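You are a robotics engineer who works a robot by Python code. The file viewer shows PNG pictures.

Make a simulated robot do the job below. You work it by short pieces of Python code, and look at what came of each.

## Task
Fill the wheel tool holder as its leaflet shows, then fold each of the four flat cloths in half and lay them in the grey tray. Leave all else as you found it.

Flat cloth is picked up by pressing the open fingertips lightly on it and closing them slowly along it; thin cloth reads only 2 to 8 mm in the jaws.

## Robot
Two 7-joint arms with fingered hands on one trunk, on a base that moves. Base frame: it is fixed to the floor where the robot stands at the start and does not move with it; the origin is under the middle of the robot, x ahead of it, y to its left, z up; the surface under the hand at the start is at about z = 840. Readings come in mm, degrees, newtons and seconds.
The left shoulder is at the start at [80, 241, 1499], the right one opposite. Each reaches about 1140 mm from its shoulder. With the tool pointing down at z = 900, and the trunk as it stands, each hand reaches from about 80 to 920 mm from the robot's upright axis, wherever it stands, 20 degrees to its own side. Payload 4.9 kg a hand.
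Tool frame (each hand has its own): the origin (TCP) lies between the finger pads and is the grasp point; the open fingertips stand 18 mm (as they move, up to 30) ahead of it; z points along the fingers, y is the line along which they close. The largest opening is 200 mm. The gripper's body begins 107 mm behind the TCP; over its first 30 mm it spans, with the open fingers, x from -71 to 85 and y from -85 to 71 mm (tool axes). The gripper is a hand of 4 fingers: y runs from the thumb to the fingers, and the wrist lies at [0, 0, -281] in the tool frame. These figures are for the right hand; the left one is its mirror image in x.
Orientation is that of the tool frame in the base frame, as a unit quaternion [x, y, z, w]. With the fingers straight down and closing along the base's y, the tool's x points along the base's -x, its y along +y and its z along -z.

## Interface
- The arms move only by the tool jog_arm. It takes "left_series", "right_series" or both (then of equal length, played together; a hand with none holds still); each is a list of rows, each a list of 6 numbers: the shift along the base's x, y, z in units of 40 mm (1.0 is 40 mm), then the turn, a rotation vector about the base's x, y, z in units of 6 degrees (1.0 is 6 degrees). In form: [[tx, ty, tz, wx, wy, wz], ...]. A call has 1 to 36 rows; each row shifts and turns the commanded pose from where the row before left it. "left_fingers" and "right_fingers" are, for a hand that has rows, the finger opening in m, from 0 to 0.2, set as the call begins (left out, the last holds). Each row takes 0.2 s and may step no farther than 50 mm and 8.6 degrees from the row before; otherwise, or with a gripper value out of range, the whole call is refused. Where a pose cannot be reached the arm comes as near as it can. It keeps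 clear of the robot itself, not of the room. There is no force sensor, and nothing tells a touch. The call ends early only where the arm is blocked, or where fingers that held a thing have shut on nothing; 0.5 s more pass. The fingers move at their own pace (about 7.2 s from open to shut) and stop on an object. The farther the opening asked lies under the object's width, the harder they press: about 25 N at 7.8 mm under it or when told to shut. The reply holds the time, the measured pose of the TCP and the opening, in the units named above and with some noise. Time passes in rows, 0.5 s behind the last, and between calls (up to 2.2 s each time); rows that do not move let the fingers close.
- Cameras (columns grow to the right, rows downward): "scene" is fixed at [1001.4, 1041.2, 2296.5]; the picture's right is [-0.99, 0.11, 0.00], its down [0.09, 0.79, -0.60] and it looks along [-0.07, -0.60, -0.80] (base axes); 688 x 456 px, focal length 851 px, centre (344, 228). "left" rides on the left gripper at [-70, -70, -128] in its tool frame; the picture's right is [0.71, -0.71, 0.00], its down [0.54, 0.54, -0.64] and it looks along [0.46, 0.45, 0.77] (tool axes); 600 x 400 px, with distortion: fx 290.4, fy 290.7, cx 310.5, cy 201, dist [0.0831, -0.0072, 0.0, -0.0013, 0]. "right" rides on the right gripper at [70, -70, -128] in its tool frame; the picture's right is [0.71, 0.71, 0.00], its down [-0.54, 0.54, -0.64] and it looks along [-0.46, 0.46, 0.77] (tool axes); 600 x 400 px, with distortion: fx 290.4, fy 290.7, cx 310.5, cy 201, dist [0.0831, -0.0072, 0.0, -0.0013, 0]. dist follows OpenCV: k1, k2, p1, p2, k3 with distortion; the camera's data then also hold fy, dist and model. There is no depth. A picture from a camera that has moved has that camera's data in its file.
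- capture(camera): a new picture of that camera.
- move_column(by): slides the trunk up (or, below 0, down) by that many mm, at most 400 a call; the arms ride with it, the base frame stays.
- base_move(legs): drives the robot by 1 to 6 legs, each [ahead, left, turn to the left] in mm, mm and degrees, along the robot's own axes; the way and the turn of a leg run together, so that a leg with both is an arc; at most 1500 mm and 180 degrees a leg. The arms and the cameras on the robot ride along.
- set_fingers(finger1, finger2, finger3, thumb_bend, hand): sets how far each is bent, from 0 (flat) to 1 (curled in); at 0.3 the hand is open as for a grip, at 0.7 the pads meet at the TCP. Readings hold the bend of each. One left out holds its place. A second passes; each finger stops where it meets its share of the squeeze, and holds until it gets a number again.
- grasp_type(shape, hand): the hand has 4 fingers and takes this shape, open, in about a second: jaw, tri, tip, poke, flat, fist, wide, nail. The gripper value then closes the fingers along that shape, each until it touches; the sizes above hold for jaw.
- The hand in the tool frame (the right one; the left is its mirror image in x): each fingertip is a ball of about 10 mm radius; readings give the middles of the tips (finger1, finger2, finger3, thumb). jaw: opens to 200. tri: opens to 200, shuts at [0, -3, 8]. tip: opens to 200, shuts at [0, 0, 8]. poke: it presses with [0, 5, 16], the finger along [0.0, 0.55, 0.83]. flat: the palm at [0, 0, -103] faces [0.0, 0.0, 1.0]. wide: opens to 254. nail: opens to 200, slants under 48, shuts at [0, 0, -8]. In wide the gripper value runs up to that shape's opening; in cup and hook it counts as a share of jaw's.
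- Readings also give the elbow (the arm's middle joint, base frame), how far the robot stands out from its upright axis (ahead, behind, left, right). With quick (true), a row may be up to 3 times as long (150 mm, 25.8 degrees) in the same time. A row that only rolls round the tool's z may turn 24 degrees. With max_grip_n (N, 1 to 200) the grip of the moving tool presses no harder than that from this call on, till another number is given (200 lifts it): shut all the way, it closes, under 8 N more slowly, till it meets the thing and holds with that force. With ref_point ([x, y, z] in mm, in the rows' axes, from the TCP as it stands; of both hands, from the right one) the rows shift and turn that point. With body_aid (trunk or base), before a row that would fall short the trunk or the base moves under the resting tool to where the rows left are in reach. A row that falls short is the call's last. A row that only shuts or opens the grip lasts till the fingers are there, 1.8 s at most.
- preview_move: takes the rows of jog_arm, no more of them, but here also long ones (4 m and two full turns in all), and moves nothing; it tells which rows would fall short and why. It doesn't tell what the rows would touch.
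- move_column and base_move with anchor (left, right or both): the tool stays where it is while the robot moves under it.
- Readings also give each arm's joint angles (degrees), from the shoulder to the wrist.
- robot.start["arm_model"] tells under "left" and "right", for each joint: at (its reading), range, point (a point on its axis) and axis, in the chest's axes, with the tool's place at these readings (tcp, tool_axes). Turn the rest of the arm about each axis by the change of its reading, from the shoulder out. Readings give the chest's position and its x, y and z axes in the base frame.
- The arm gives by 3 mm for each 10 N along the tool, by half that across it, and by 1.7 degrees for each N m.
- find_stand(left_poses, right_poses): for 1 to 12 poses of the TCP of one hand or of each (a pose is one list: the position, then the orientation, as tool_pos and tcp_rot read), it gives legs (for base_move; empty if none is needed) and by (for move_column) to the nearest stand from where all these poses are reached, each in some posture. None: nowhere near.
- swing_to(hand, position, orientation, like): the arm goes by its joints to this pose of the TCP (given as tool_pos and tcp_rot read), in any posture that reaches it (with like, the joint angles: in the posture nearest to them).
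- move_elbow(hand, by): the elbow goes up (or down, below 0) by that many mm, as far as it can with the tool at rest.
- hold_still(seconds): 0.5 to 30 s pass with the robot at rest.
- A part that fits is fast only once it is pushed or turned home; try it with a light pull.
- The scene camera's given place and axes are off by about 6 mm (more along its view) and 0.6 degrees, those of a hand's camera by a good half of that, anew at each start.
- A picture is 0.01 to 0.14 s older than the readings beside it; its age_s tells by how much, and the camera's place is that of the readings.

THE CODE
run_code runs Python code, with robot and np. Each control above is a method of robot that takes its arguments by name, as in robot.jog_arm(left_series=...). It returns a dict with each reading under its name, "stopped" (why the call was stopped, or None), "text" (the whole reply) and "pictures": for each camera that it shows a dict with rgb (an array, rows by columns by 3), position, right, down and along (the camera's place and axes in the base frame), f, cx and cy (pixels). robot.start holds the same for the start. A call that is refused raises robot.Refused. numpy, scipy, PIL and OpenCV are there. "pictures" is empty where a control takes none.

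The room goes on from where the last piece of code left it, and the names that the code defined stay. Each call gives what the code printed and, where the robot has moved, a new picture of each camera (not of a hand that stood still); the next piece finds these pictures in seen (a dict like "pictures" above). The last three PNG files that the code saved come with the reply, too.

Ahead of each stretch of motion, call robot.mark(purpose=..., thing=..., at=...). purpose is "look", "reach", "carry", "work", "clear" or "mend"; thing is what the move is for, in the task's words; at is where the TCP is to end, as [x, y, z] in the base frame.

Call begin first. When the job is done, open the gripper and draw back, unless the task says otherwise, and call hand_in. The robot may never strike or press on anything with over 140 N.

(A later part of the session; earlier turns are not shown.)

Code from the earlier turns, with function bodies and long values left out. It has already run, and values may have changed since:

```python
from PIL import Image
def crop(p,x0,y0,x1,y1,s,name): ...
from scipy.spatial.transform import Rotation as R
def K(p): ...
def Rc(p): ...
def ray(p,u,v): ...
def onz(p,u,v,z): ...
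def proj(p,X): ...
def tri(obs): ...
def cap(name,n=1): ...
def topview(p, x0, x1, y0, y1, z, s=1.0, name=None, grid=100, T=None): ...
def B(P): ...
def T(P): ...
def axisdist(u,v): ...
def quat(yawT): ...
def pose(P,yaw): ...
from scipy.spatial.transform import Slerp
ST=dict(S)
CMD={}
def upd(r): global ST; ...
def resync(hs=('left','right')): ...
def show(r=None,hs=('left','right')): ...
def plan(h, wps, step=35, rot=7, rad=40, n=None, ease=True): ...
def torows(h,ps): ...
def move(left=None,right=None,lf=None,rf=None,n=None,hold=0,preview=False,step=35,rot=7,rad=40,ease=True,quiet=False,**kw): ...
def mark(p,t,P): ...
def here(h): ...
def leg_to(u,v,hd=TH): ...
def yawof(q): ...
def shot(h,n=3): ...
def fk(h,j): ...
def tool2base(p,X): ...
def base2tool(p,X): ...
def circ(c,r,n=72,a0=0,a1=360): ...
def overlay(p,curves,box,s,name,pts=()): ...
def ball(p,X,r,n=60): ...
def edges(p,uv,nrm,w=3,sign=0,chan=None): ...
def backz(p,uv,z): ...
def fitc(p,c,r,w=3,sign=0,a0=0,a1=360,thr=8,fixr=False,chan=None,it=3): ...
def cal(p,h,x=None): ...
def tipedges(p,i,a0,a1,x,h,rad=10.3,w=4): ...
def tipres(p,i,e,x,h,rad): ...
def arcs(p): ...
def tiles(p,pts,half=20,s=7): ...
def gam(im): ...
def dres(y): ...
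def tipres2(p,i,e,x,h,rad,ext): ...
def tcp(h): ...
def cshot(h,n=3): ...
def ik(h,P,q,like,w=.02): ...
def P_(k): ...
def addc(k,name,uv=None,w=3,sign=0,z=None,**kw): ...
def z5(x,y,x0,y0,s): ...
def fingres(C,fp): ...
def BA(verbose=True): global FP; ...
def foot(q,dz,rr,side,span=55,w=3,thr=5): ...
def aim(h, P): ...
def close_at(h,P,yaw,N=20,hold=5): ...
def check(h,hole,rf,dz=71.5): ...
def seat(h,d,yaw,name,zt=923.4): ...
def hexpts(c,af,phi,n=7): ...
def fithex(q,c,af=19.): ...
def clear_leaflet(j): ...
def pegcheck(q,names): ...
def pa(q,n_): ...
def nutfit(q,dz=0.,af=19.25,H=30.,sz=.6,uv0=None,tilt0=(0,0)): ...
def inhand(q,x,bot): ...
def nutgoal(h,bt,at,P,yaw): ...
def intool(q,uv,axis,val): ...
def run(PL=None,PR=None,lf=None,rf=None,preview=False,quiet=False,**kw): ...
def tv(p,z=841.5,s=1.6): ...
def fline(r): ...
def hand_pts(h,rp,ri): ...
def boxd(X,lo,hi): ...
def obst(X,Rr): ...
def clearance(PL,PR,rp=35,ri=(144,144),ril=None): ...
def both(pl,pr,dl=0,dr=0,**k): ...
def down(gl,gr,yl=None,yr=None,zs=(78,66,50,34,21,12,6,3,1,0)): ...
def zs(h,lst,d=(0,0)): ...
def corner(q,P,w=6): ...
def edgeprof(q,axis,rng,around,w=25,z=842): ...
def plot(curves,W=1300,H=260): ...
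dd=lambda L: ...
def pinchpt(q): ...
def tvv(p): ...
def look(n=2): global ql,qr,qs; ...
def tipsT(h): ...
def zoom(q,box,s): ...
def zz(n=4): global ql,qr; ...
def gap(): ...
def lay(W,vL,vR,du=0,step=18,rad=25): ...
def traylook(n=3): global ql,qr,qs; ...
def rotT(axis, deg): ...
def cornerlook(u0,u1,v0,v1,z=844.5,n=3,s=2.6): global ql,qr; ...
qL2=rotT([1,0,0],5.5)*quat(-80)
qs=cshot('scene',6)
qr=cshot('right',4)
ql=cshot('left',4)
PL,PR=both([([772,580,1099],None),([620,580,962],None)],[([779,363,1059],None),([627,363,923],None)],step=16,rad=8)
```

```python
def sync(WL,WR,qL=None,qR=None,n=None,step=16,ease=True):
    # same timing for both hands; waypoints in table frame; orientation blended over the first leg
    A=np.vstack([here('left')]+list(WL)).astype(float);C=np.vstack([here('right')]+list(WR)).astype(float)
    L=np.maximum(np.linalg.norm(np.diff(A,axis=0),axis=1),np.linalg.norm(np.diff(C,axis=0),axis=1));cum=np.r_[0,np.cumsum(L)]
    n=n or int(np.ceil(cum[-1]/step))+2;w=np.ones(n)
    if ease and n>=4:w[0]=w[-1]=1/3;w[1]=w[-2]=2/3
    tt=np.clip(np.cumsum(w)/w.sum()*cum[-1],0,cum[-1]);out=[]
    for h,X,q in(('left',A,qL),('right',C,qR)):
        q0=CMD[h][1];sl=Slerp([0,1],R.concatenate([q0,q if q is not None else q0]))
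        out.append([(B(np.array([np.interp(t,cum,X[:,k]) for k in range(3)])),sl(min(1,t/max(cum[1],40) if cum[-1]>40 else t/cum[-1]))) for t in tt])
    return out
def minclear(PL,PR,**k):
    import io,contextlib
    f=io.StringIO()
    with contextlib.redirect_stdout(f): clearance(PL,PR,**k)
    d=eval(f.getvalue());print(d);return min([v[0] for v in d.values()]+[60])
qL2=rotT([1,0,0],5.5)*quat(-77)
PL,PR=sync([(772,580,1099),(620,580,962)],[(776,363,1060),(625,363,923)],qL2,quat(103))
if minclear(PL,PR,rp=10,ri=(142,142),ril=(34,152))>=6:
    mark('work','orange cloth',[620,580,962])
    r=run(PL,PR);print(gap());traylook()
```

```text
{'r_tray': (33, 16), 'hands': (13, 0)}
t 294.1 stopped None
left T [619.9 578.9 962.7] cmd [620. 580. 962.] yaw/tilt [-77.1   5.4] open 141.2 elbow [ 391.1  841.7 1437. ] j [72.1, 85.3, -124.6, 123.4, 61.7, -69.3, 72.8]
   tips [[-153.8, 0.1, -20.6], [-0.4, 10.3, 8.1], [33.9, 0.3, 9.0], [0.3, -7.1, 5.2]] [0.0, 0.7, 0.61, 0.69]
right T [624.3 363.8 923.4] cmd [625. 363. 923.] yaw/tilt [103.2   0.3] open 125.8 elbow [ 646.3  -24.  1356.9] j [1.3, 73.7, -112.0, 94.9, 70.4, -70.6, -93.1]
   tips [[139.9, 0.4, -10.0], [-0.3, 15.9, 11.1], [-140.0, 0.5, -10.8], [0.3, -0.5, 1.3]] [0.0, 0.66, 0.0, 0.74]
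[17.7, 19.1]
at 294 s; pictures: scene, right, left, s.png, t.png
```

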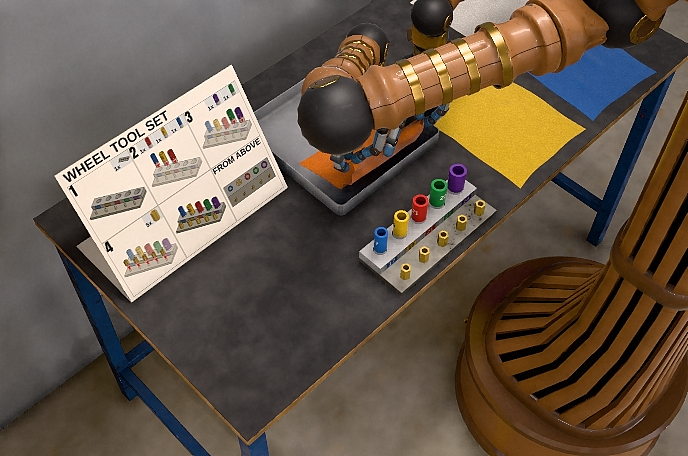

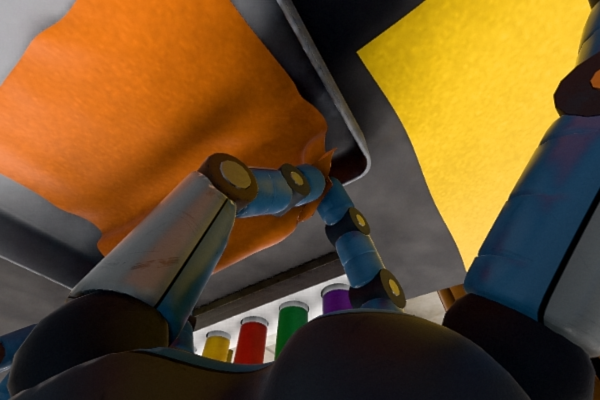

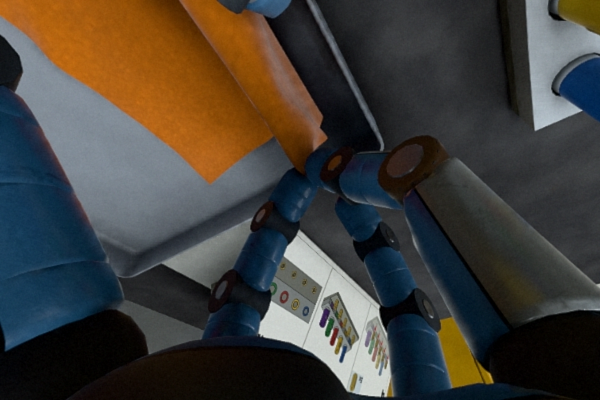

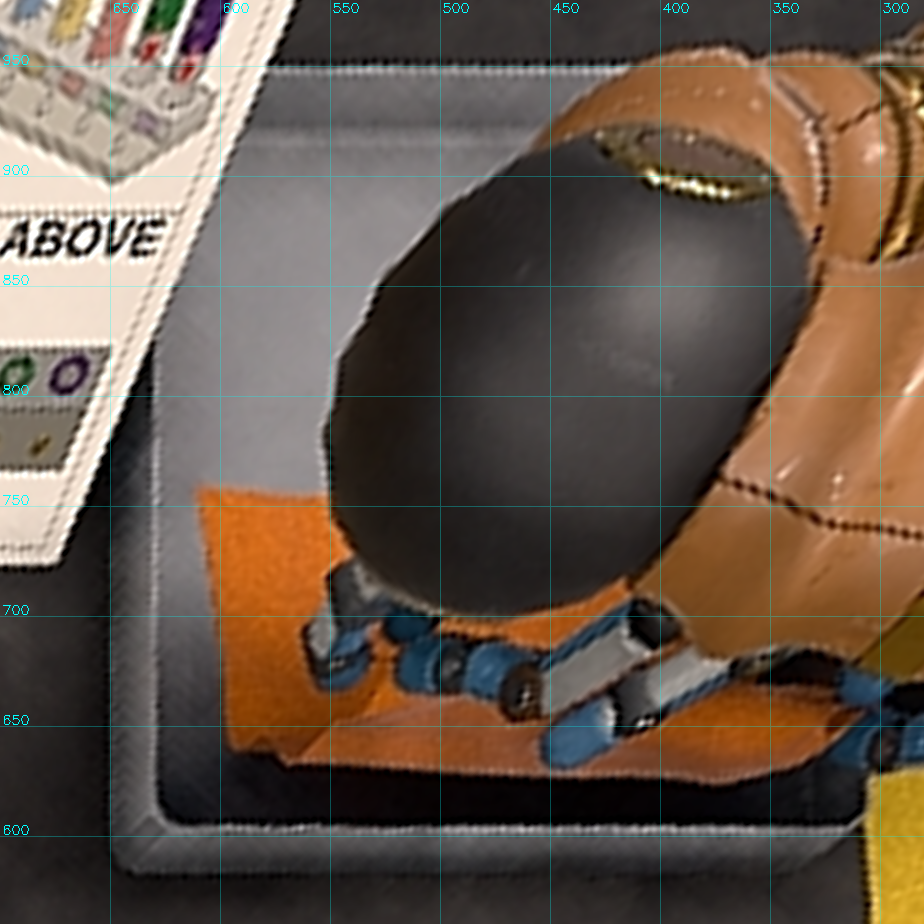

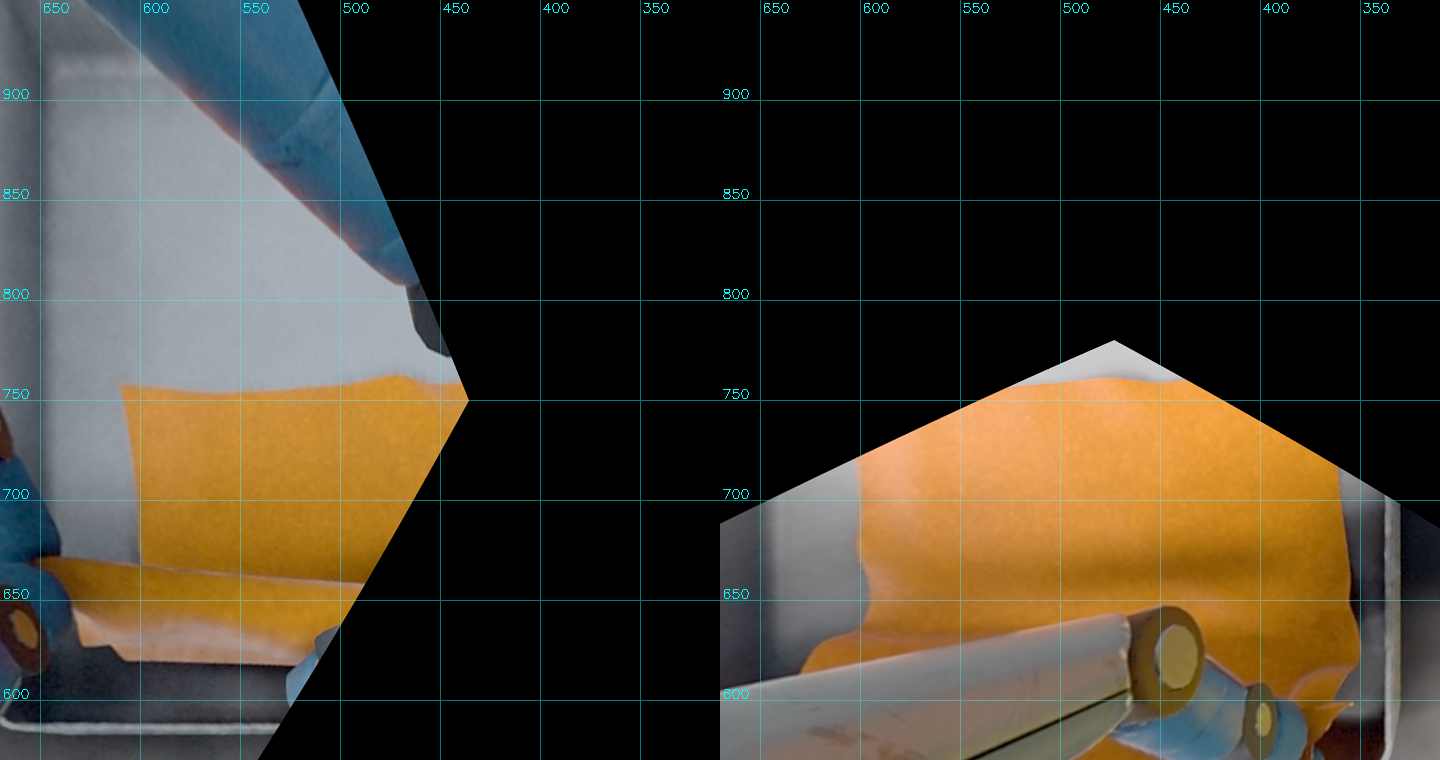

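```python
PL,PR=sync([(721,589,872)],[(688,371,871)],quat(-77),quat(103),step=12)
c=minclear(PL,PR,rp=10,ri=(142,142),ril=(146,152));minclear(PL[:6],PR[:6],rp=10,ri=(142,142),ril=(80,152))
if c>=5:
    mark('work','orange cloth',[721,589,872])
    r=upd(robot.set_fingers(finger3=0,hand='left'));print(ST['left_bend'])
    r=run(PL,PR);print(gap());traylook()
```

```text
{'l_tray': (36, 13), 'l_leaflet': (39, 13), 'r_tray': (17, 11), 'hands': (20, 0)}
{'l_tray': (32, 5), 'r_tray': (22, 5), 'hands': (20, 0)}
[0.0, 0.7, 0.45, 0.69]
t 298.7 stopped None
left T [721.1 587.9 873. ] cmd [721. 589. 872.] yaw/tilt [-77.1   0.3] open 141.2 elbow [ 435.5  804.4 1369.9] j [65.0, 76.4, -122.9, 99.4, 68.6, -61.0, 57.0]
   tips [[-153.8, 0.1, -20.6], [-0.4, 10.3, 8.1], [139.9, 0.0, -10.5], [0.3, -7.1, 5.2]] [0.0, 0.7, 0.0, 0.69]
right T [687.7 372.7 871.4] cmd [688. 371. 871.] yaw/tilt [103.1   0.1] open 125.8 elbow [ 636.3   -0.9 1334. ] j [-1.8, 70.6, -112.1, 79.9, 72.9, -65.9, -103.9]
   tips [[139.9, 0.4, -10.0], [-0.3, 15.9, 11.1], [-140.0, 0.5, -10.8], [0.3, -0.5, 1.3]] [0.0, 0.66, 0.0, 0.74]
[17.7, 19.1]
at 299 s; pictures: scene, right, left, s.png, t.png
```

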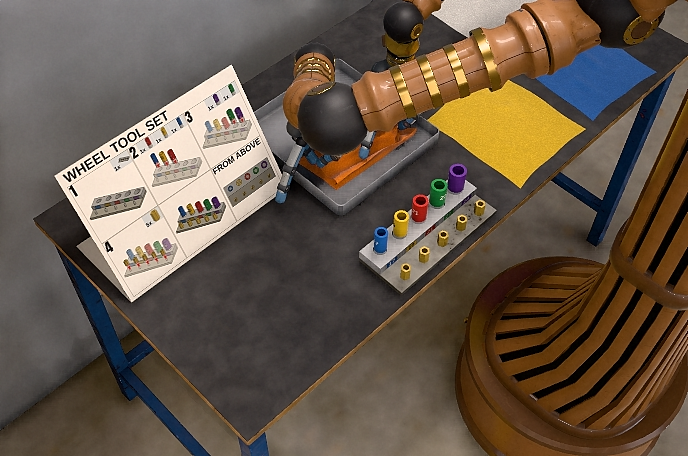

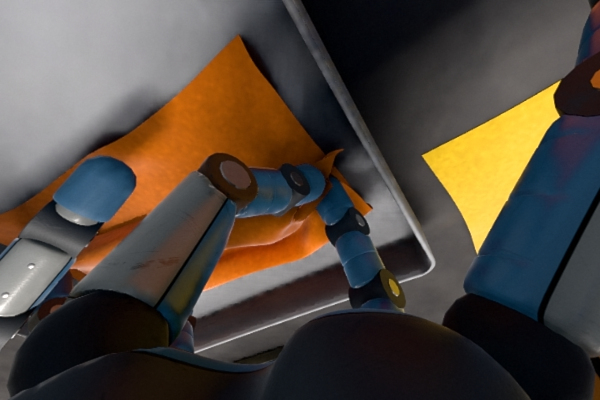

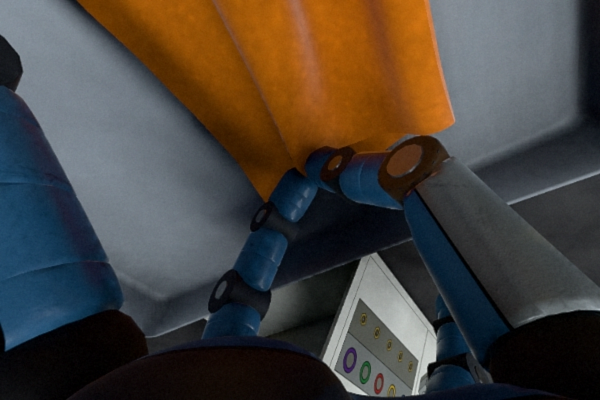

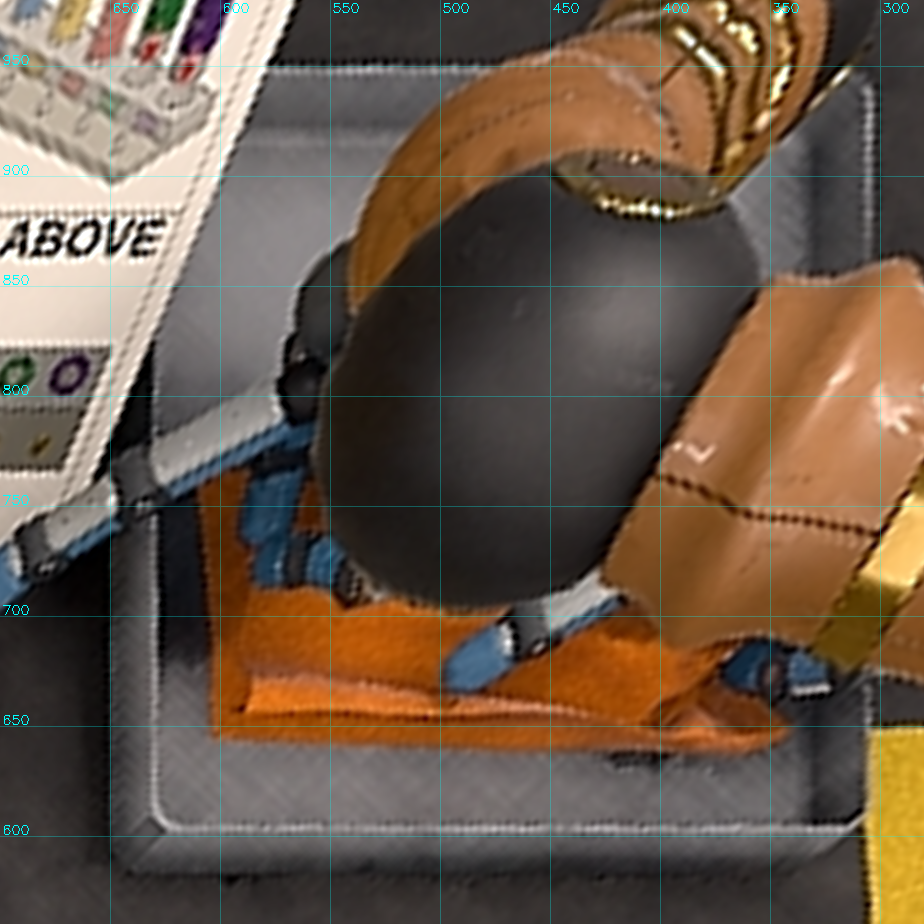

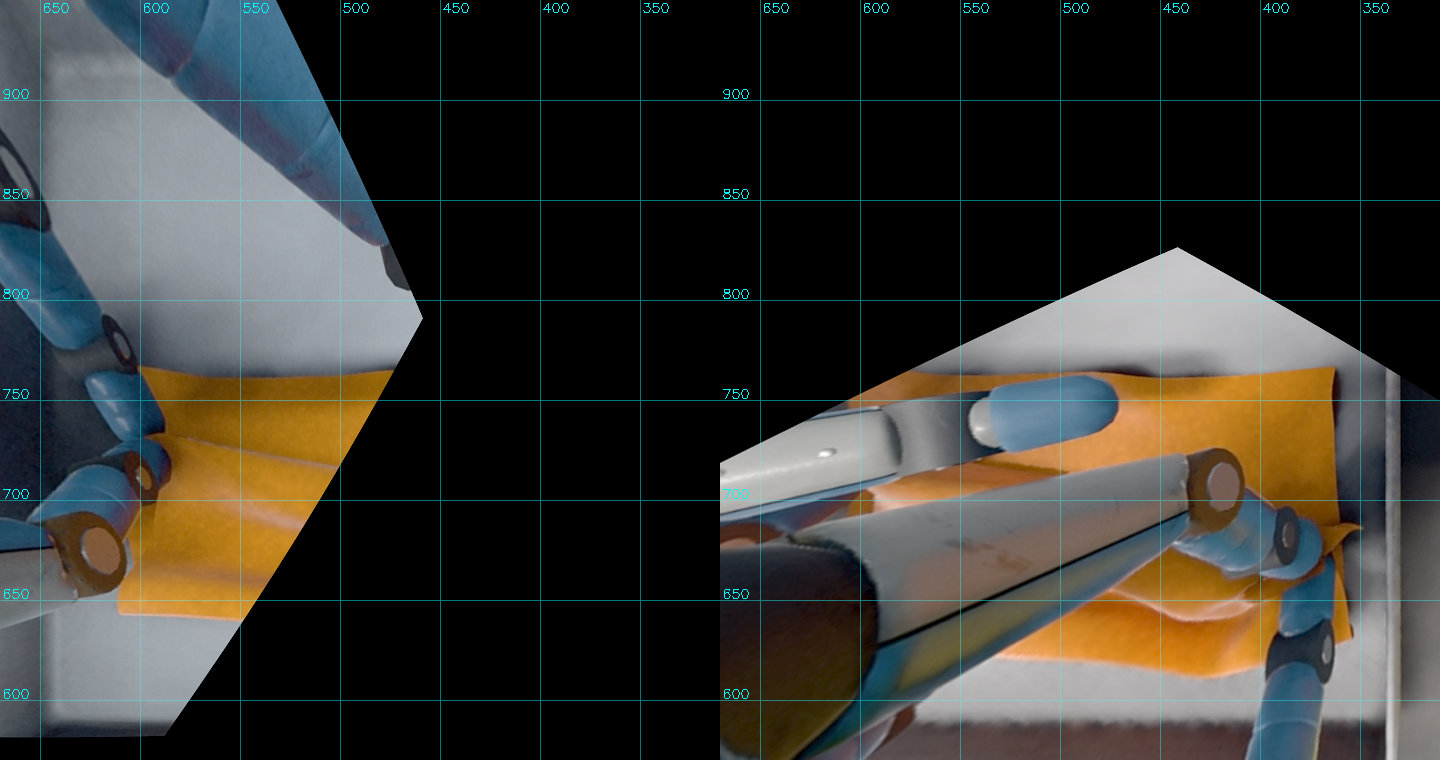

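```python
ql=cshot('left',8);qr=cshot('right',8);qs=cshot('scene',10)
Image.fromarray(zoom(ql,(130,0,480,250),4)).save('a.png')
Image.fromarray(zoom(qr,(0,10,400,310),3.5)).save('b.png')
crop(qs,290,110,430,200,10,'c.png')
```

```text
at 299 s; pictures: a.png, b.png, c.png
```

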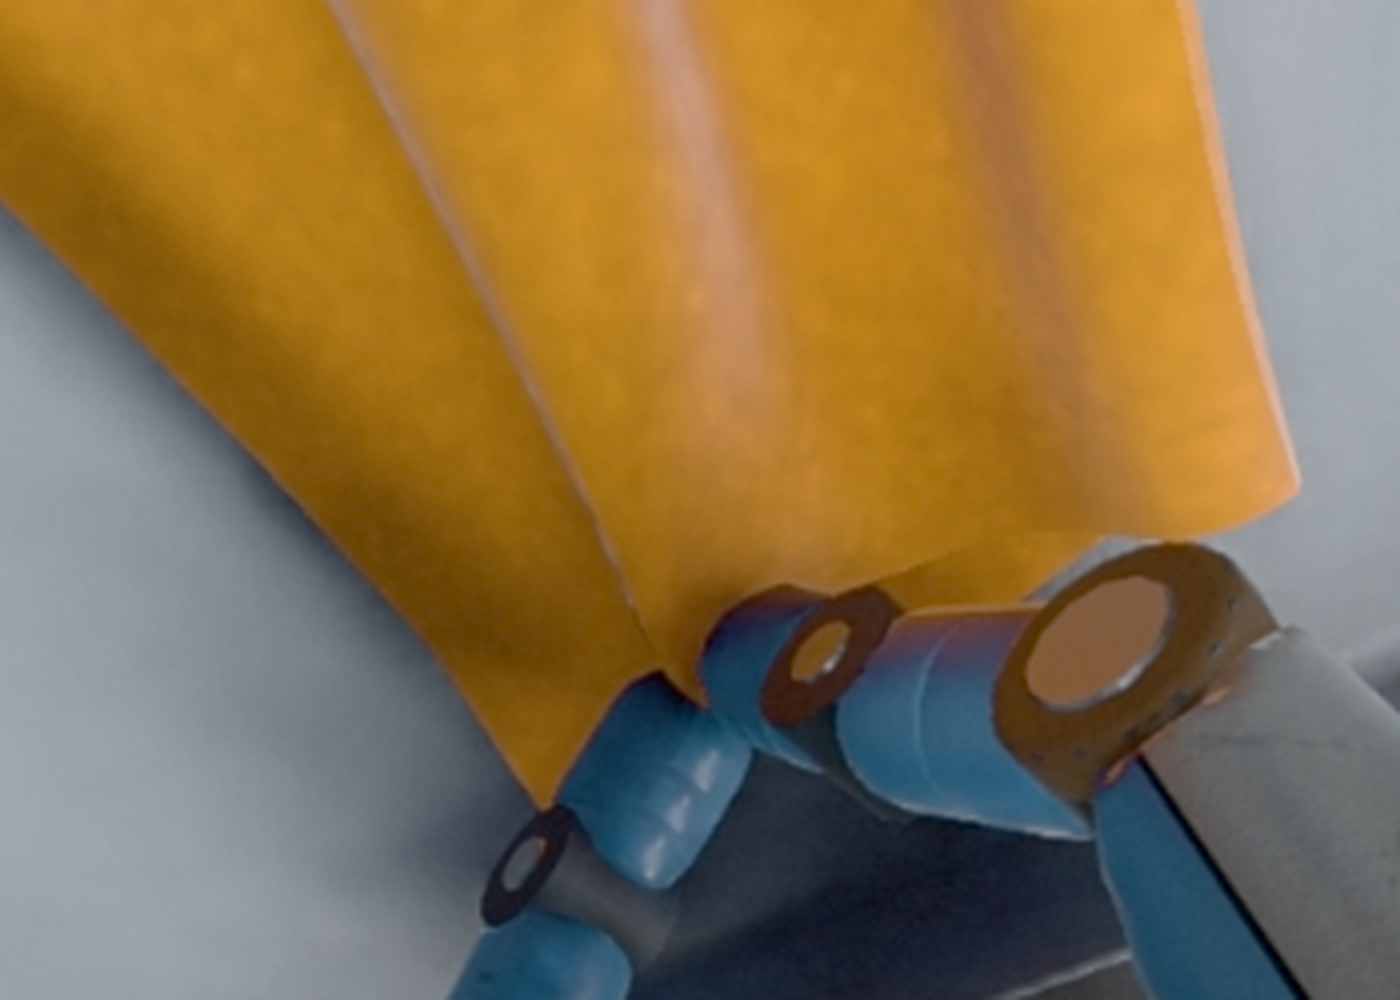

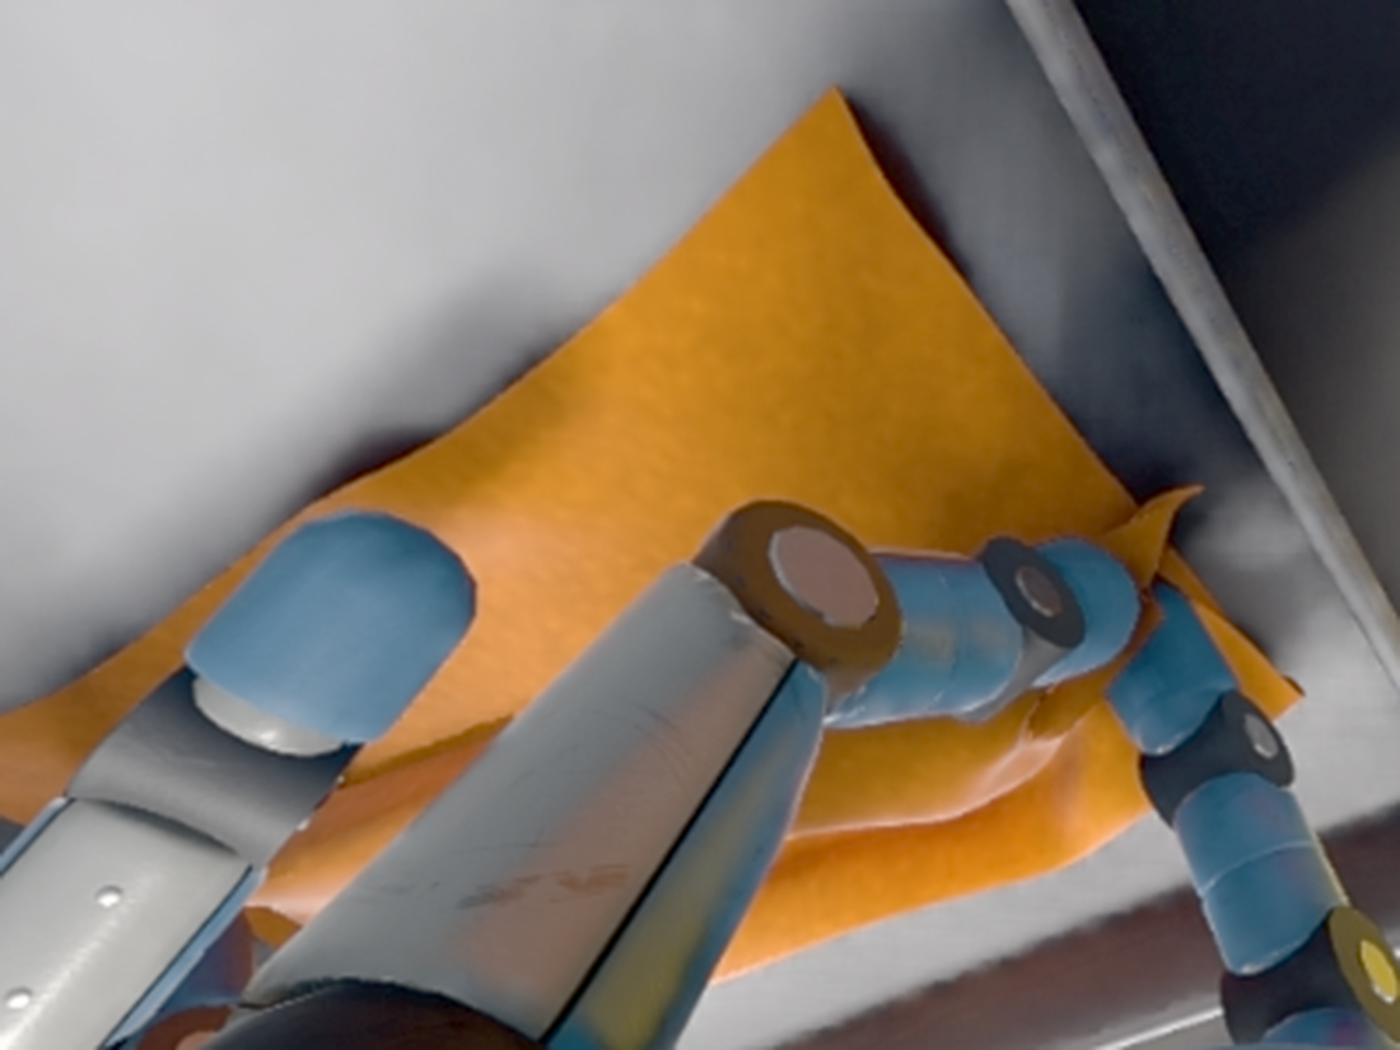

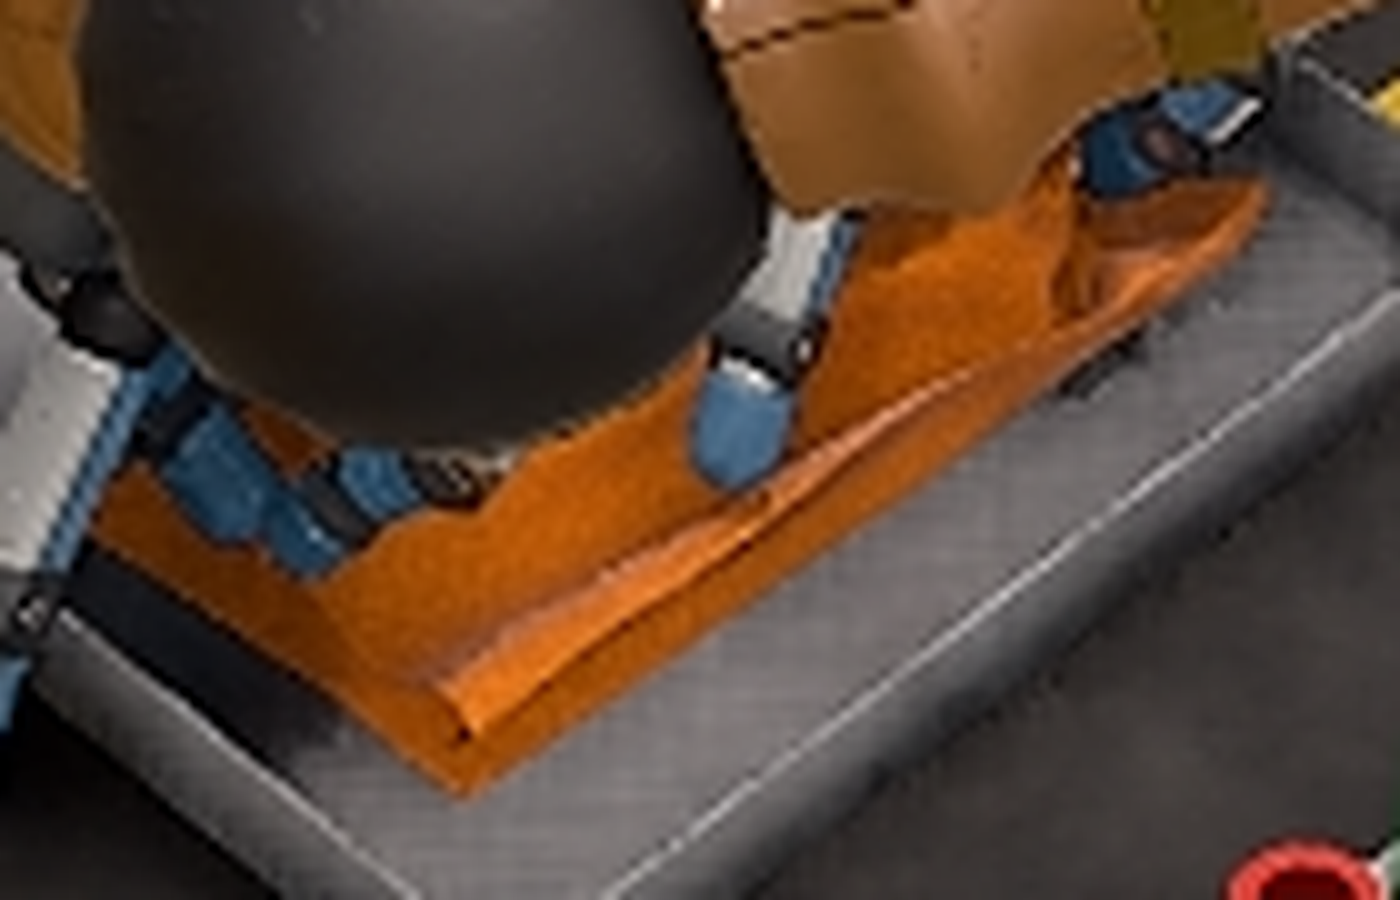

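```python
l0=here('left');r0=here('right')
D=[(2,0),(5,0),(8,0),(11,0),(14,1),(17,5),(20,14),(22,28),(23,40),(24,46)]
PL=[(B(l0+[a,0,b]),CMD['left'][1]) for a,b in D];PR=[(B(r0+[a,0,b]),CMD['right'][1]) for a,b in D]
if minclear(PL,PR,rp=25,ri=(146,146),ril=(146,152))>=5:
    mark('clear','orange cloth',l0+[24,0,46])
    r=run(PL,PR,lf=30,rf=30);print(gap());traylook()
    Image.fromarray(np.hstack([zoom(ql,(130,0,480,270),2.1),zoom(qr,(50,10,400,280),2.1)])).save('z.png')
```

```text
{'l_tray': (34, 5), 'l_leaflet': (27, 5), 'r_tray': (15, 4), 'hands': (37, 0)}
t 301.1 stopped None
left T [744.8 588.5 918.3] cmd [745. 589. 918.] yaw/tilt [-77.1   0. ] open 30.6 elbow [ 445.4  805.6 1397. ] j [64.0, 79.5, -119.4, 100.1, 72.5, -63.6, 56.0]
   tips [[-146.1, -0.1, -13.2], [0.5, 25.1, 7.9], [145.5, 0.7, -13.1], [0.0, -25.1, 7.8]] [0.0, 0.64, 0.0, 0.64]
right T [711.  370.8 916.9] cmd [712. 371. 917.] yaw/tilt [103.1   0.3] open 30.6 elbow [ 646.5   -9.  1361. ] j [-0.6, 73.9, -109.9, 81.2, 75.7, -68.6, -105.8]
   tips [[146.2, 0.2, -11.8], [-0.6, 24.3, 7.6], [-146.7, -0.3, -13.1], [0.3, -23.8, 7.7]] [0.0, 0.64, 0.0, 0.64]
[50.2, 48.1]
at 301 s; pictures: scene, right, left, s.png, t.png, z.png
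```

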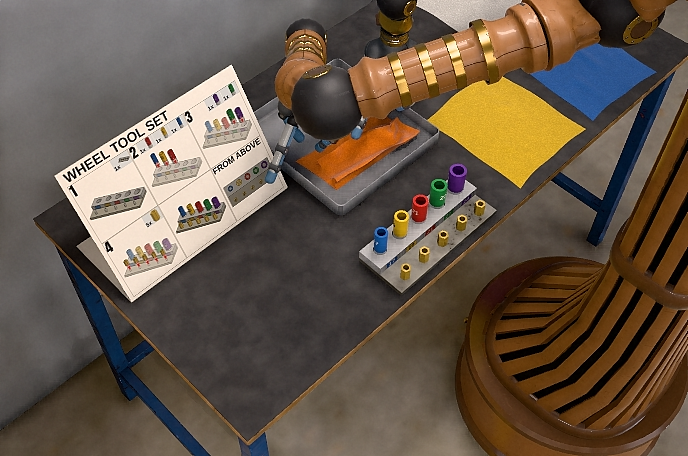

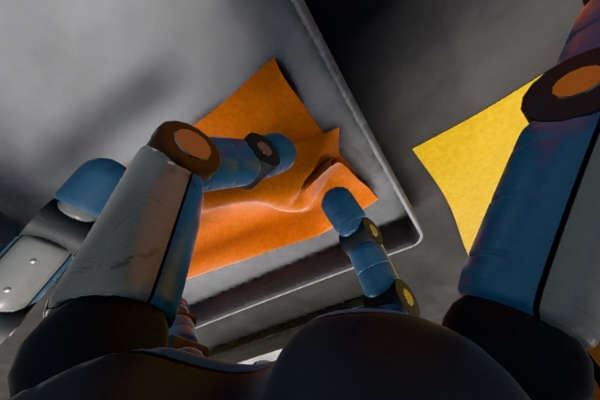

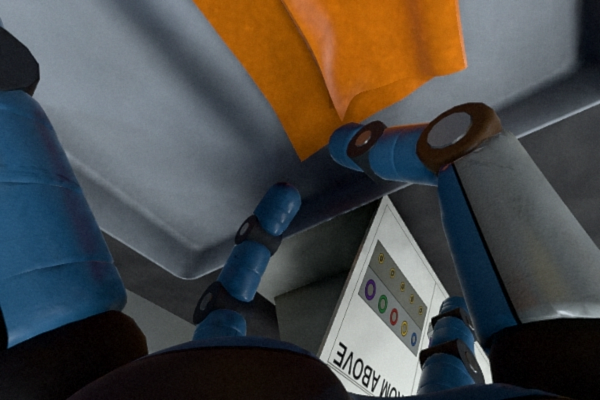

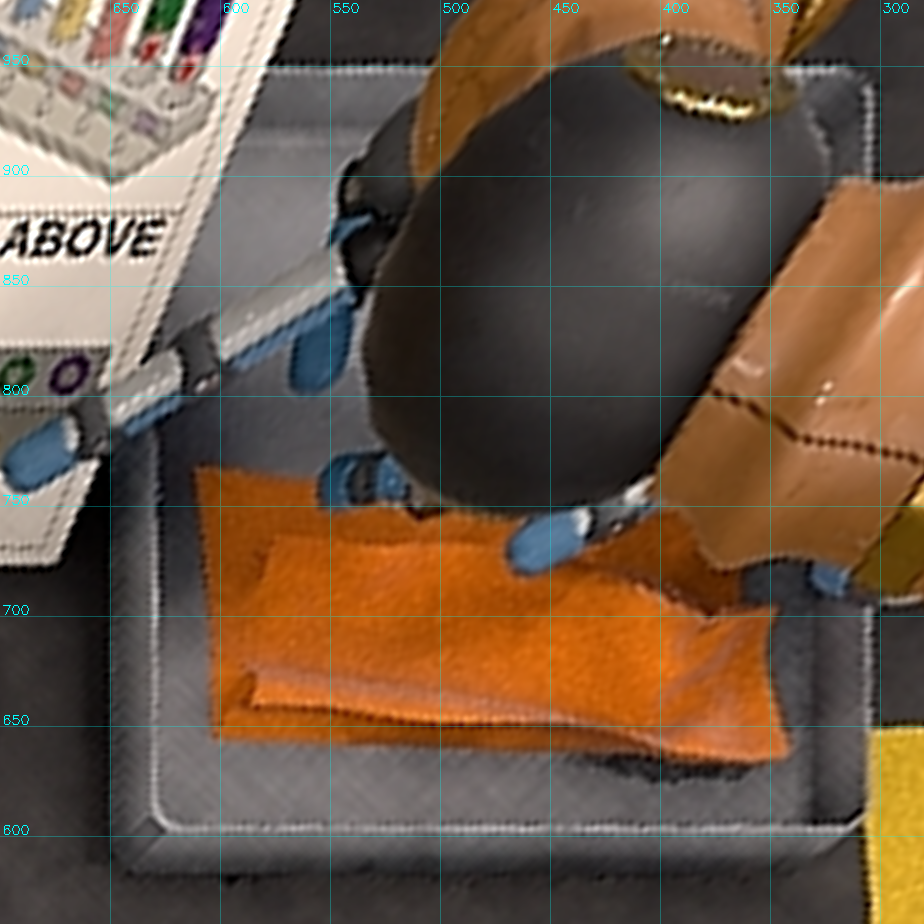

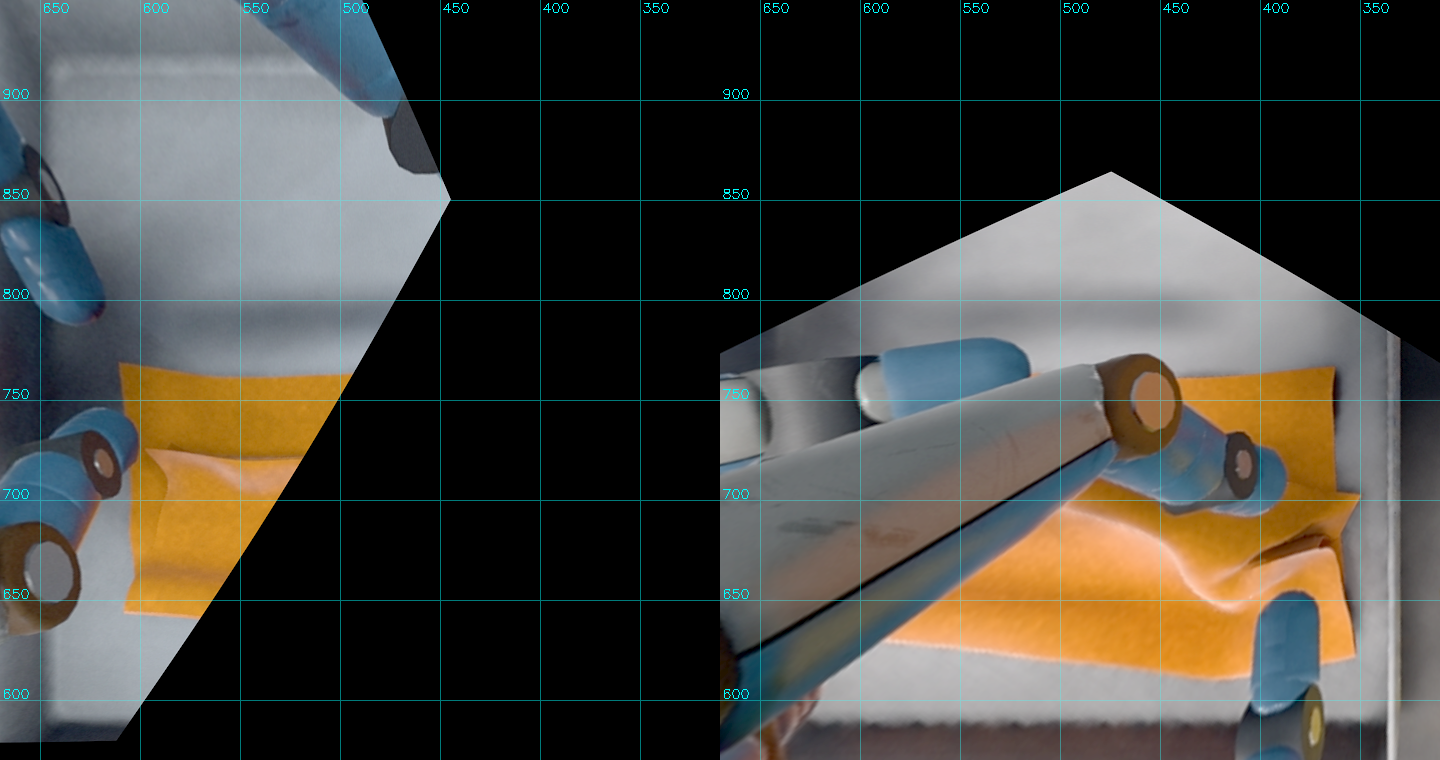

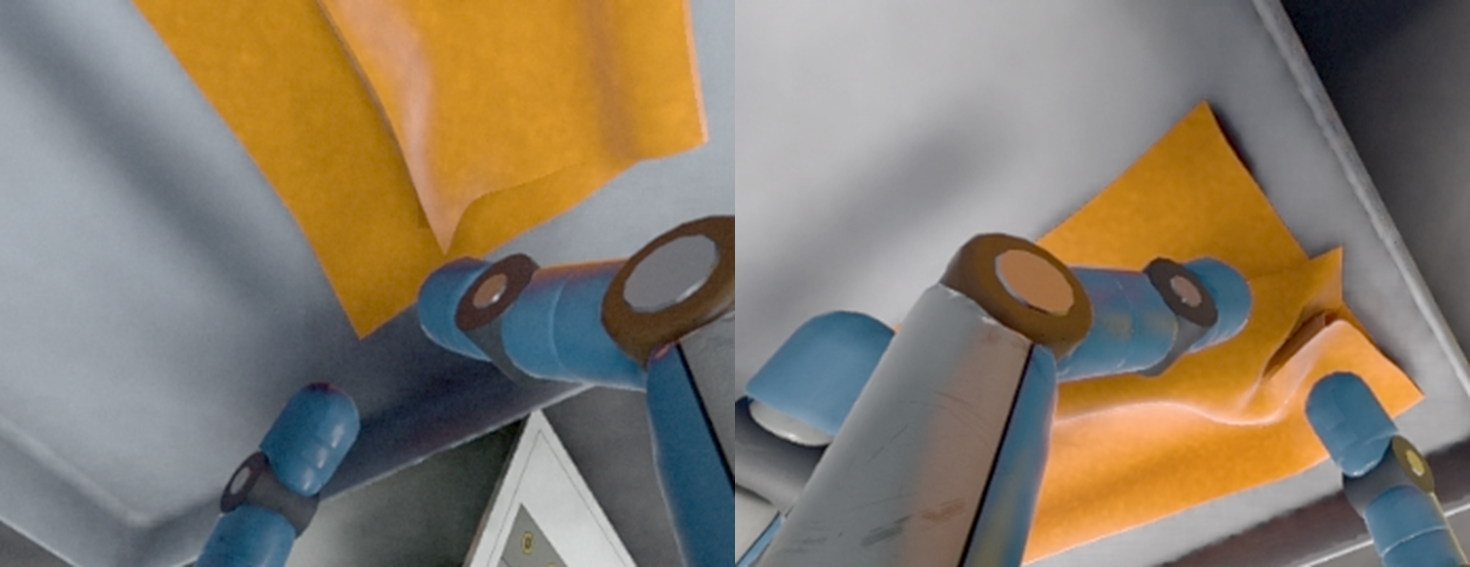

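```python
ql=cshot('left',16);qr=cshot('right',16);qs=cshot('scene',16)
def enh(im,lo=1,hi=99):
    g=im.astype(float).sum(2);m=(im[...,0].astype(int)-im[...,2])>40
    a,b=np.percentile(g[m],[lo,hi]);x=np.clip((g-a)/(b-a),0,1);return (np.stack([x]*3,2)*255*.75+im*.25).astype(np.uint8)
Image.fromarray(enh(zoom(ql,(260,0,480,170),6))).save('a.png')
Image.fromarray(enh(zoom(qr,(180,40,400,290),4.5))).save('b.png')
Image.fromarray(enh(zoom(qs,(288,110,428,200),10))).save('c.png')
```

```text
at 301 s; pictures: a.png, b.png, c.png
```

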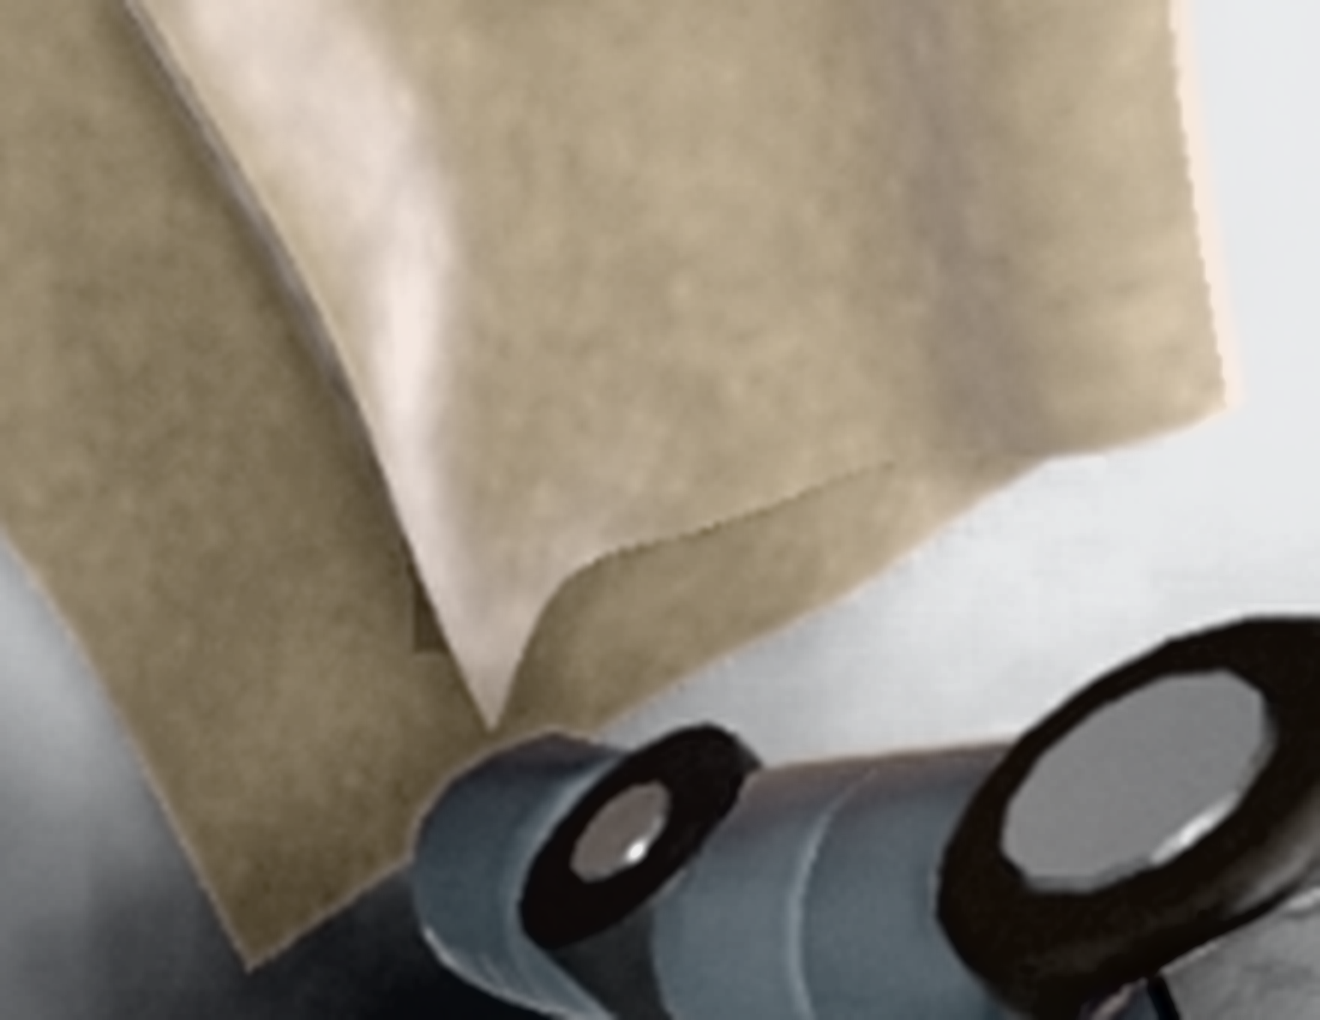

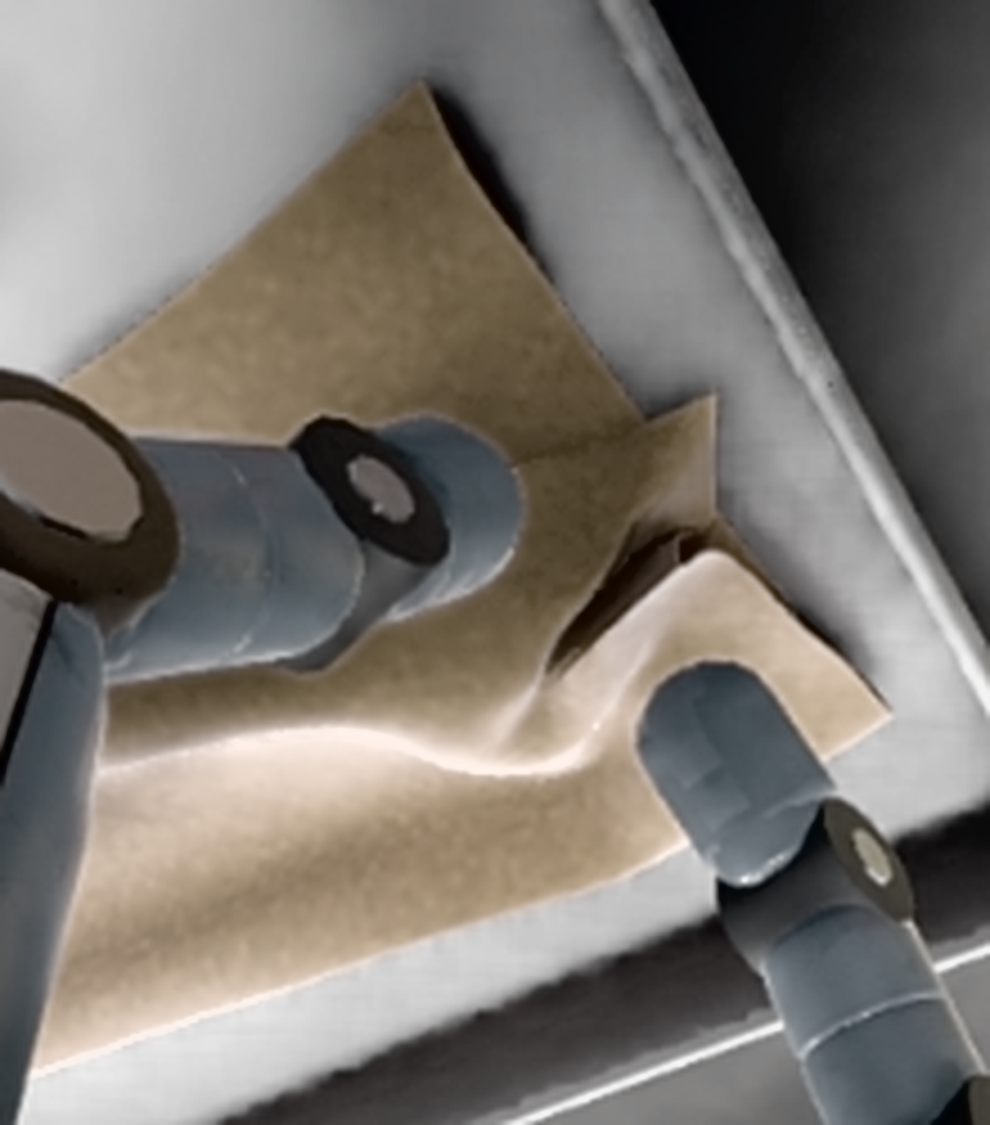

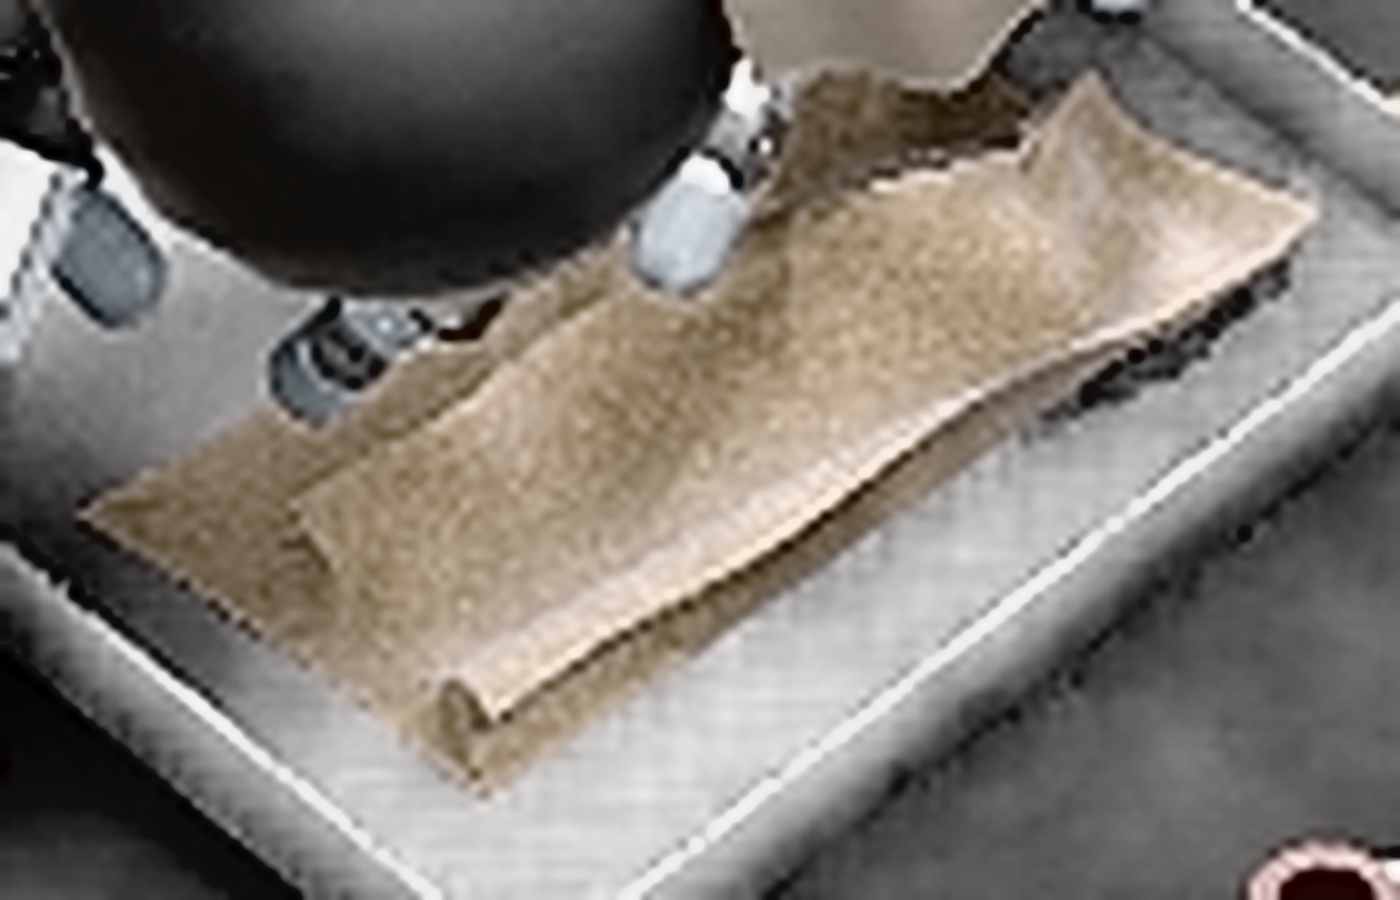

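```python
def tr(*o):
    X,e=tri(o);print(np.round(T(X),1),np.round(e,1).tolist())
tr((ql,341.5,120.8),(qs,317.2,160))
tr((ql,329,107.8),(qs,316.3,163.3))
tr((ql,301,161),(qs,295.7,161.2))
tr((ql,466,67),(qs,336.8,181.3))
tr((qr,338.5,162),(qs,396.5,116.7))
tr((qr,377.5,198.5),(qs,419.5,130.5))
print(T(onz(qr,338,127.3,847)),T(onz(qr,273.5,57.5,846)),T(onz(qr,293,143.5,847)))
print(tipsT('left'),tipsT('right'))
```

```text
[721.7 587.3 868.2] [[0.5, -0.9], [-0.3, -0.1]]
[728.2 583.6 848.5] [[0.0, -0.0], [-0.0, -0.0]]
[768.2 610.5 844.9] [[0.7, -1.0], [-0.3, -0.3]]
[648.8 597.7 866. ] [[0.7, -1.2], [-0.3, -0.0]]
[689.8 361.2 867. ] [[-3.4, -0.7], [1.1, -0.2]]
[630.9 350.3 856.7] [[0.8, 0.2], [-0.3, 0.1]]
[703.1 349.9 847. ] [766.6 362.8 846. ] [709.9 386.3 847. ]
[[777.4 446.1 931.5]
 [769.2 594.6 910.4]
 [712.9 730.5 931.4]
 [720.3 582.9 910.5]] [[743.9 228.4 929.4]
 [687.2 365.8 909.3]
 [678.1 513.8 929.3]
 [734.2 375.8 909.2]]
at 301 s; pictures: none, as the robot has not moved
```

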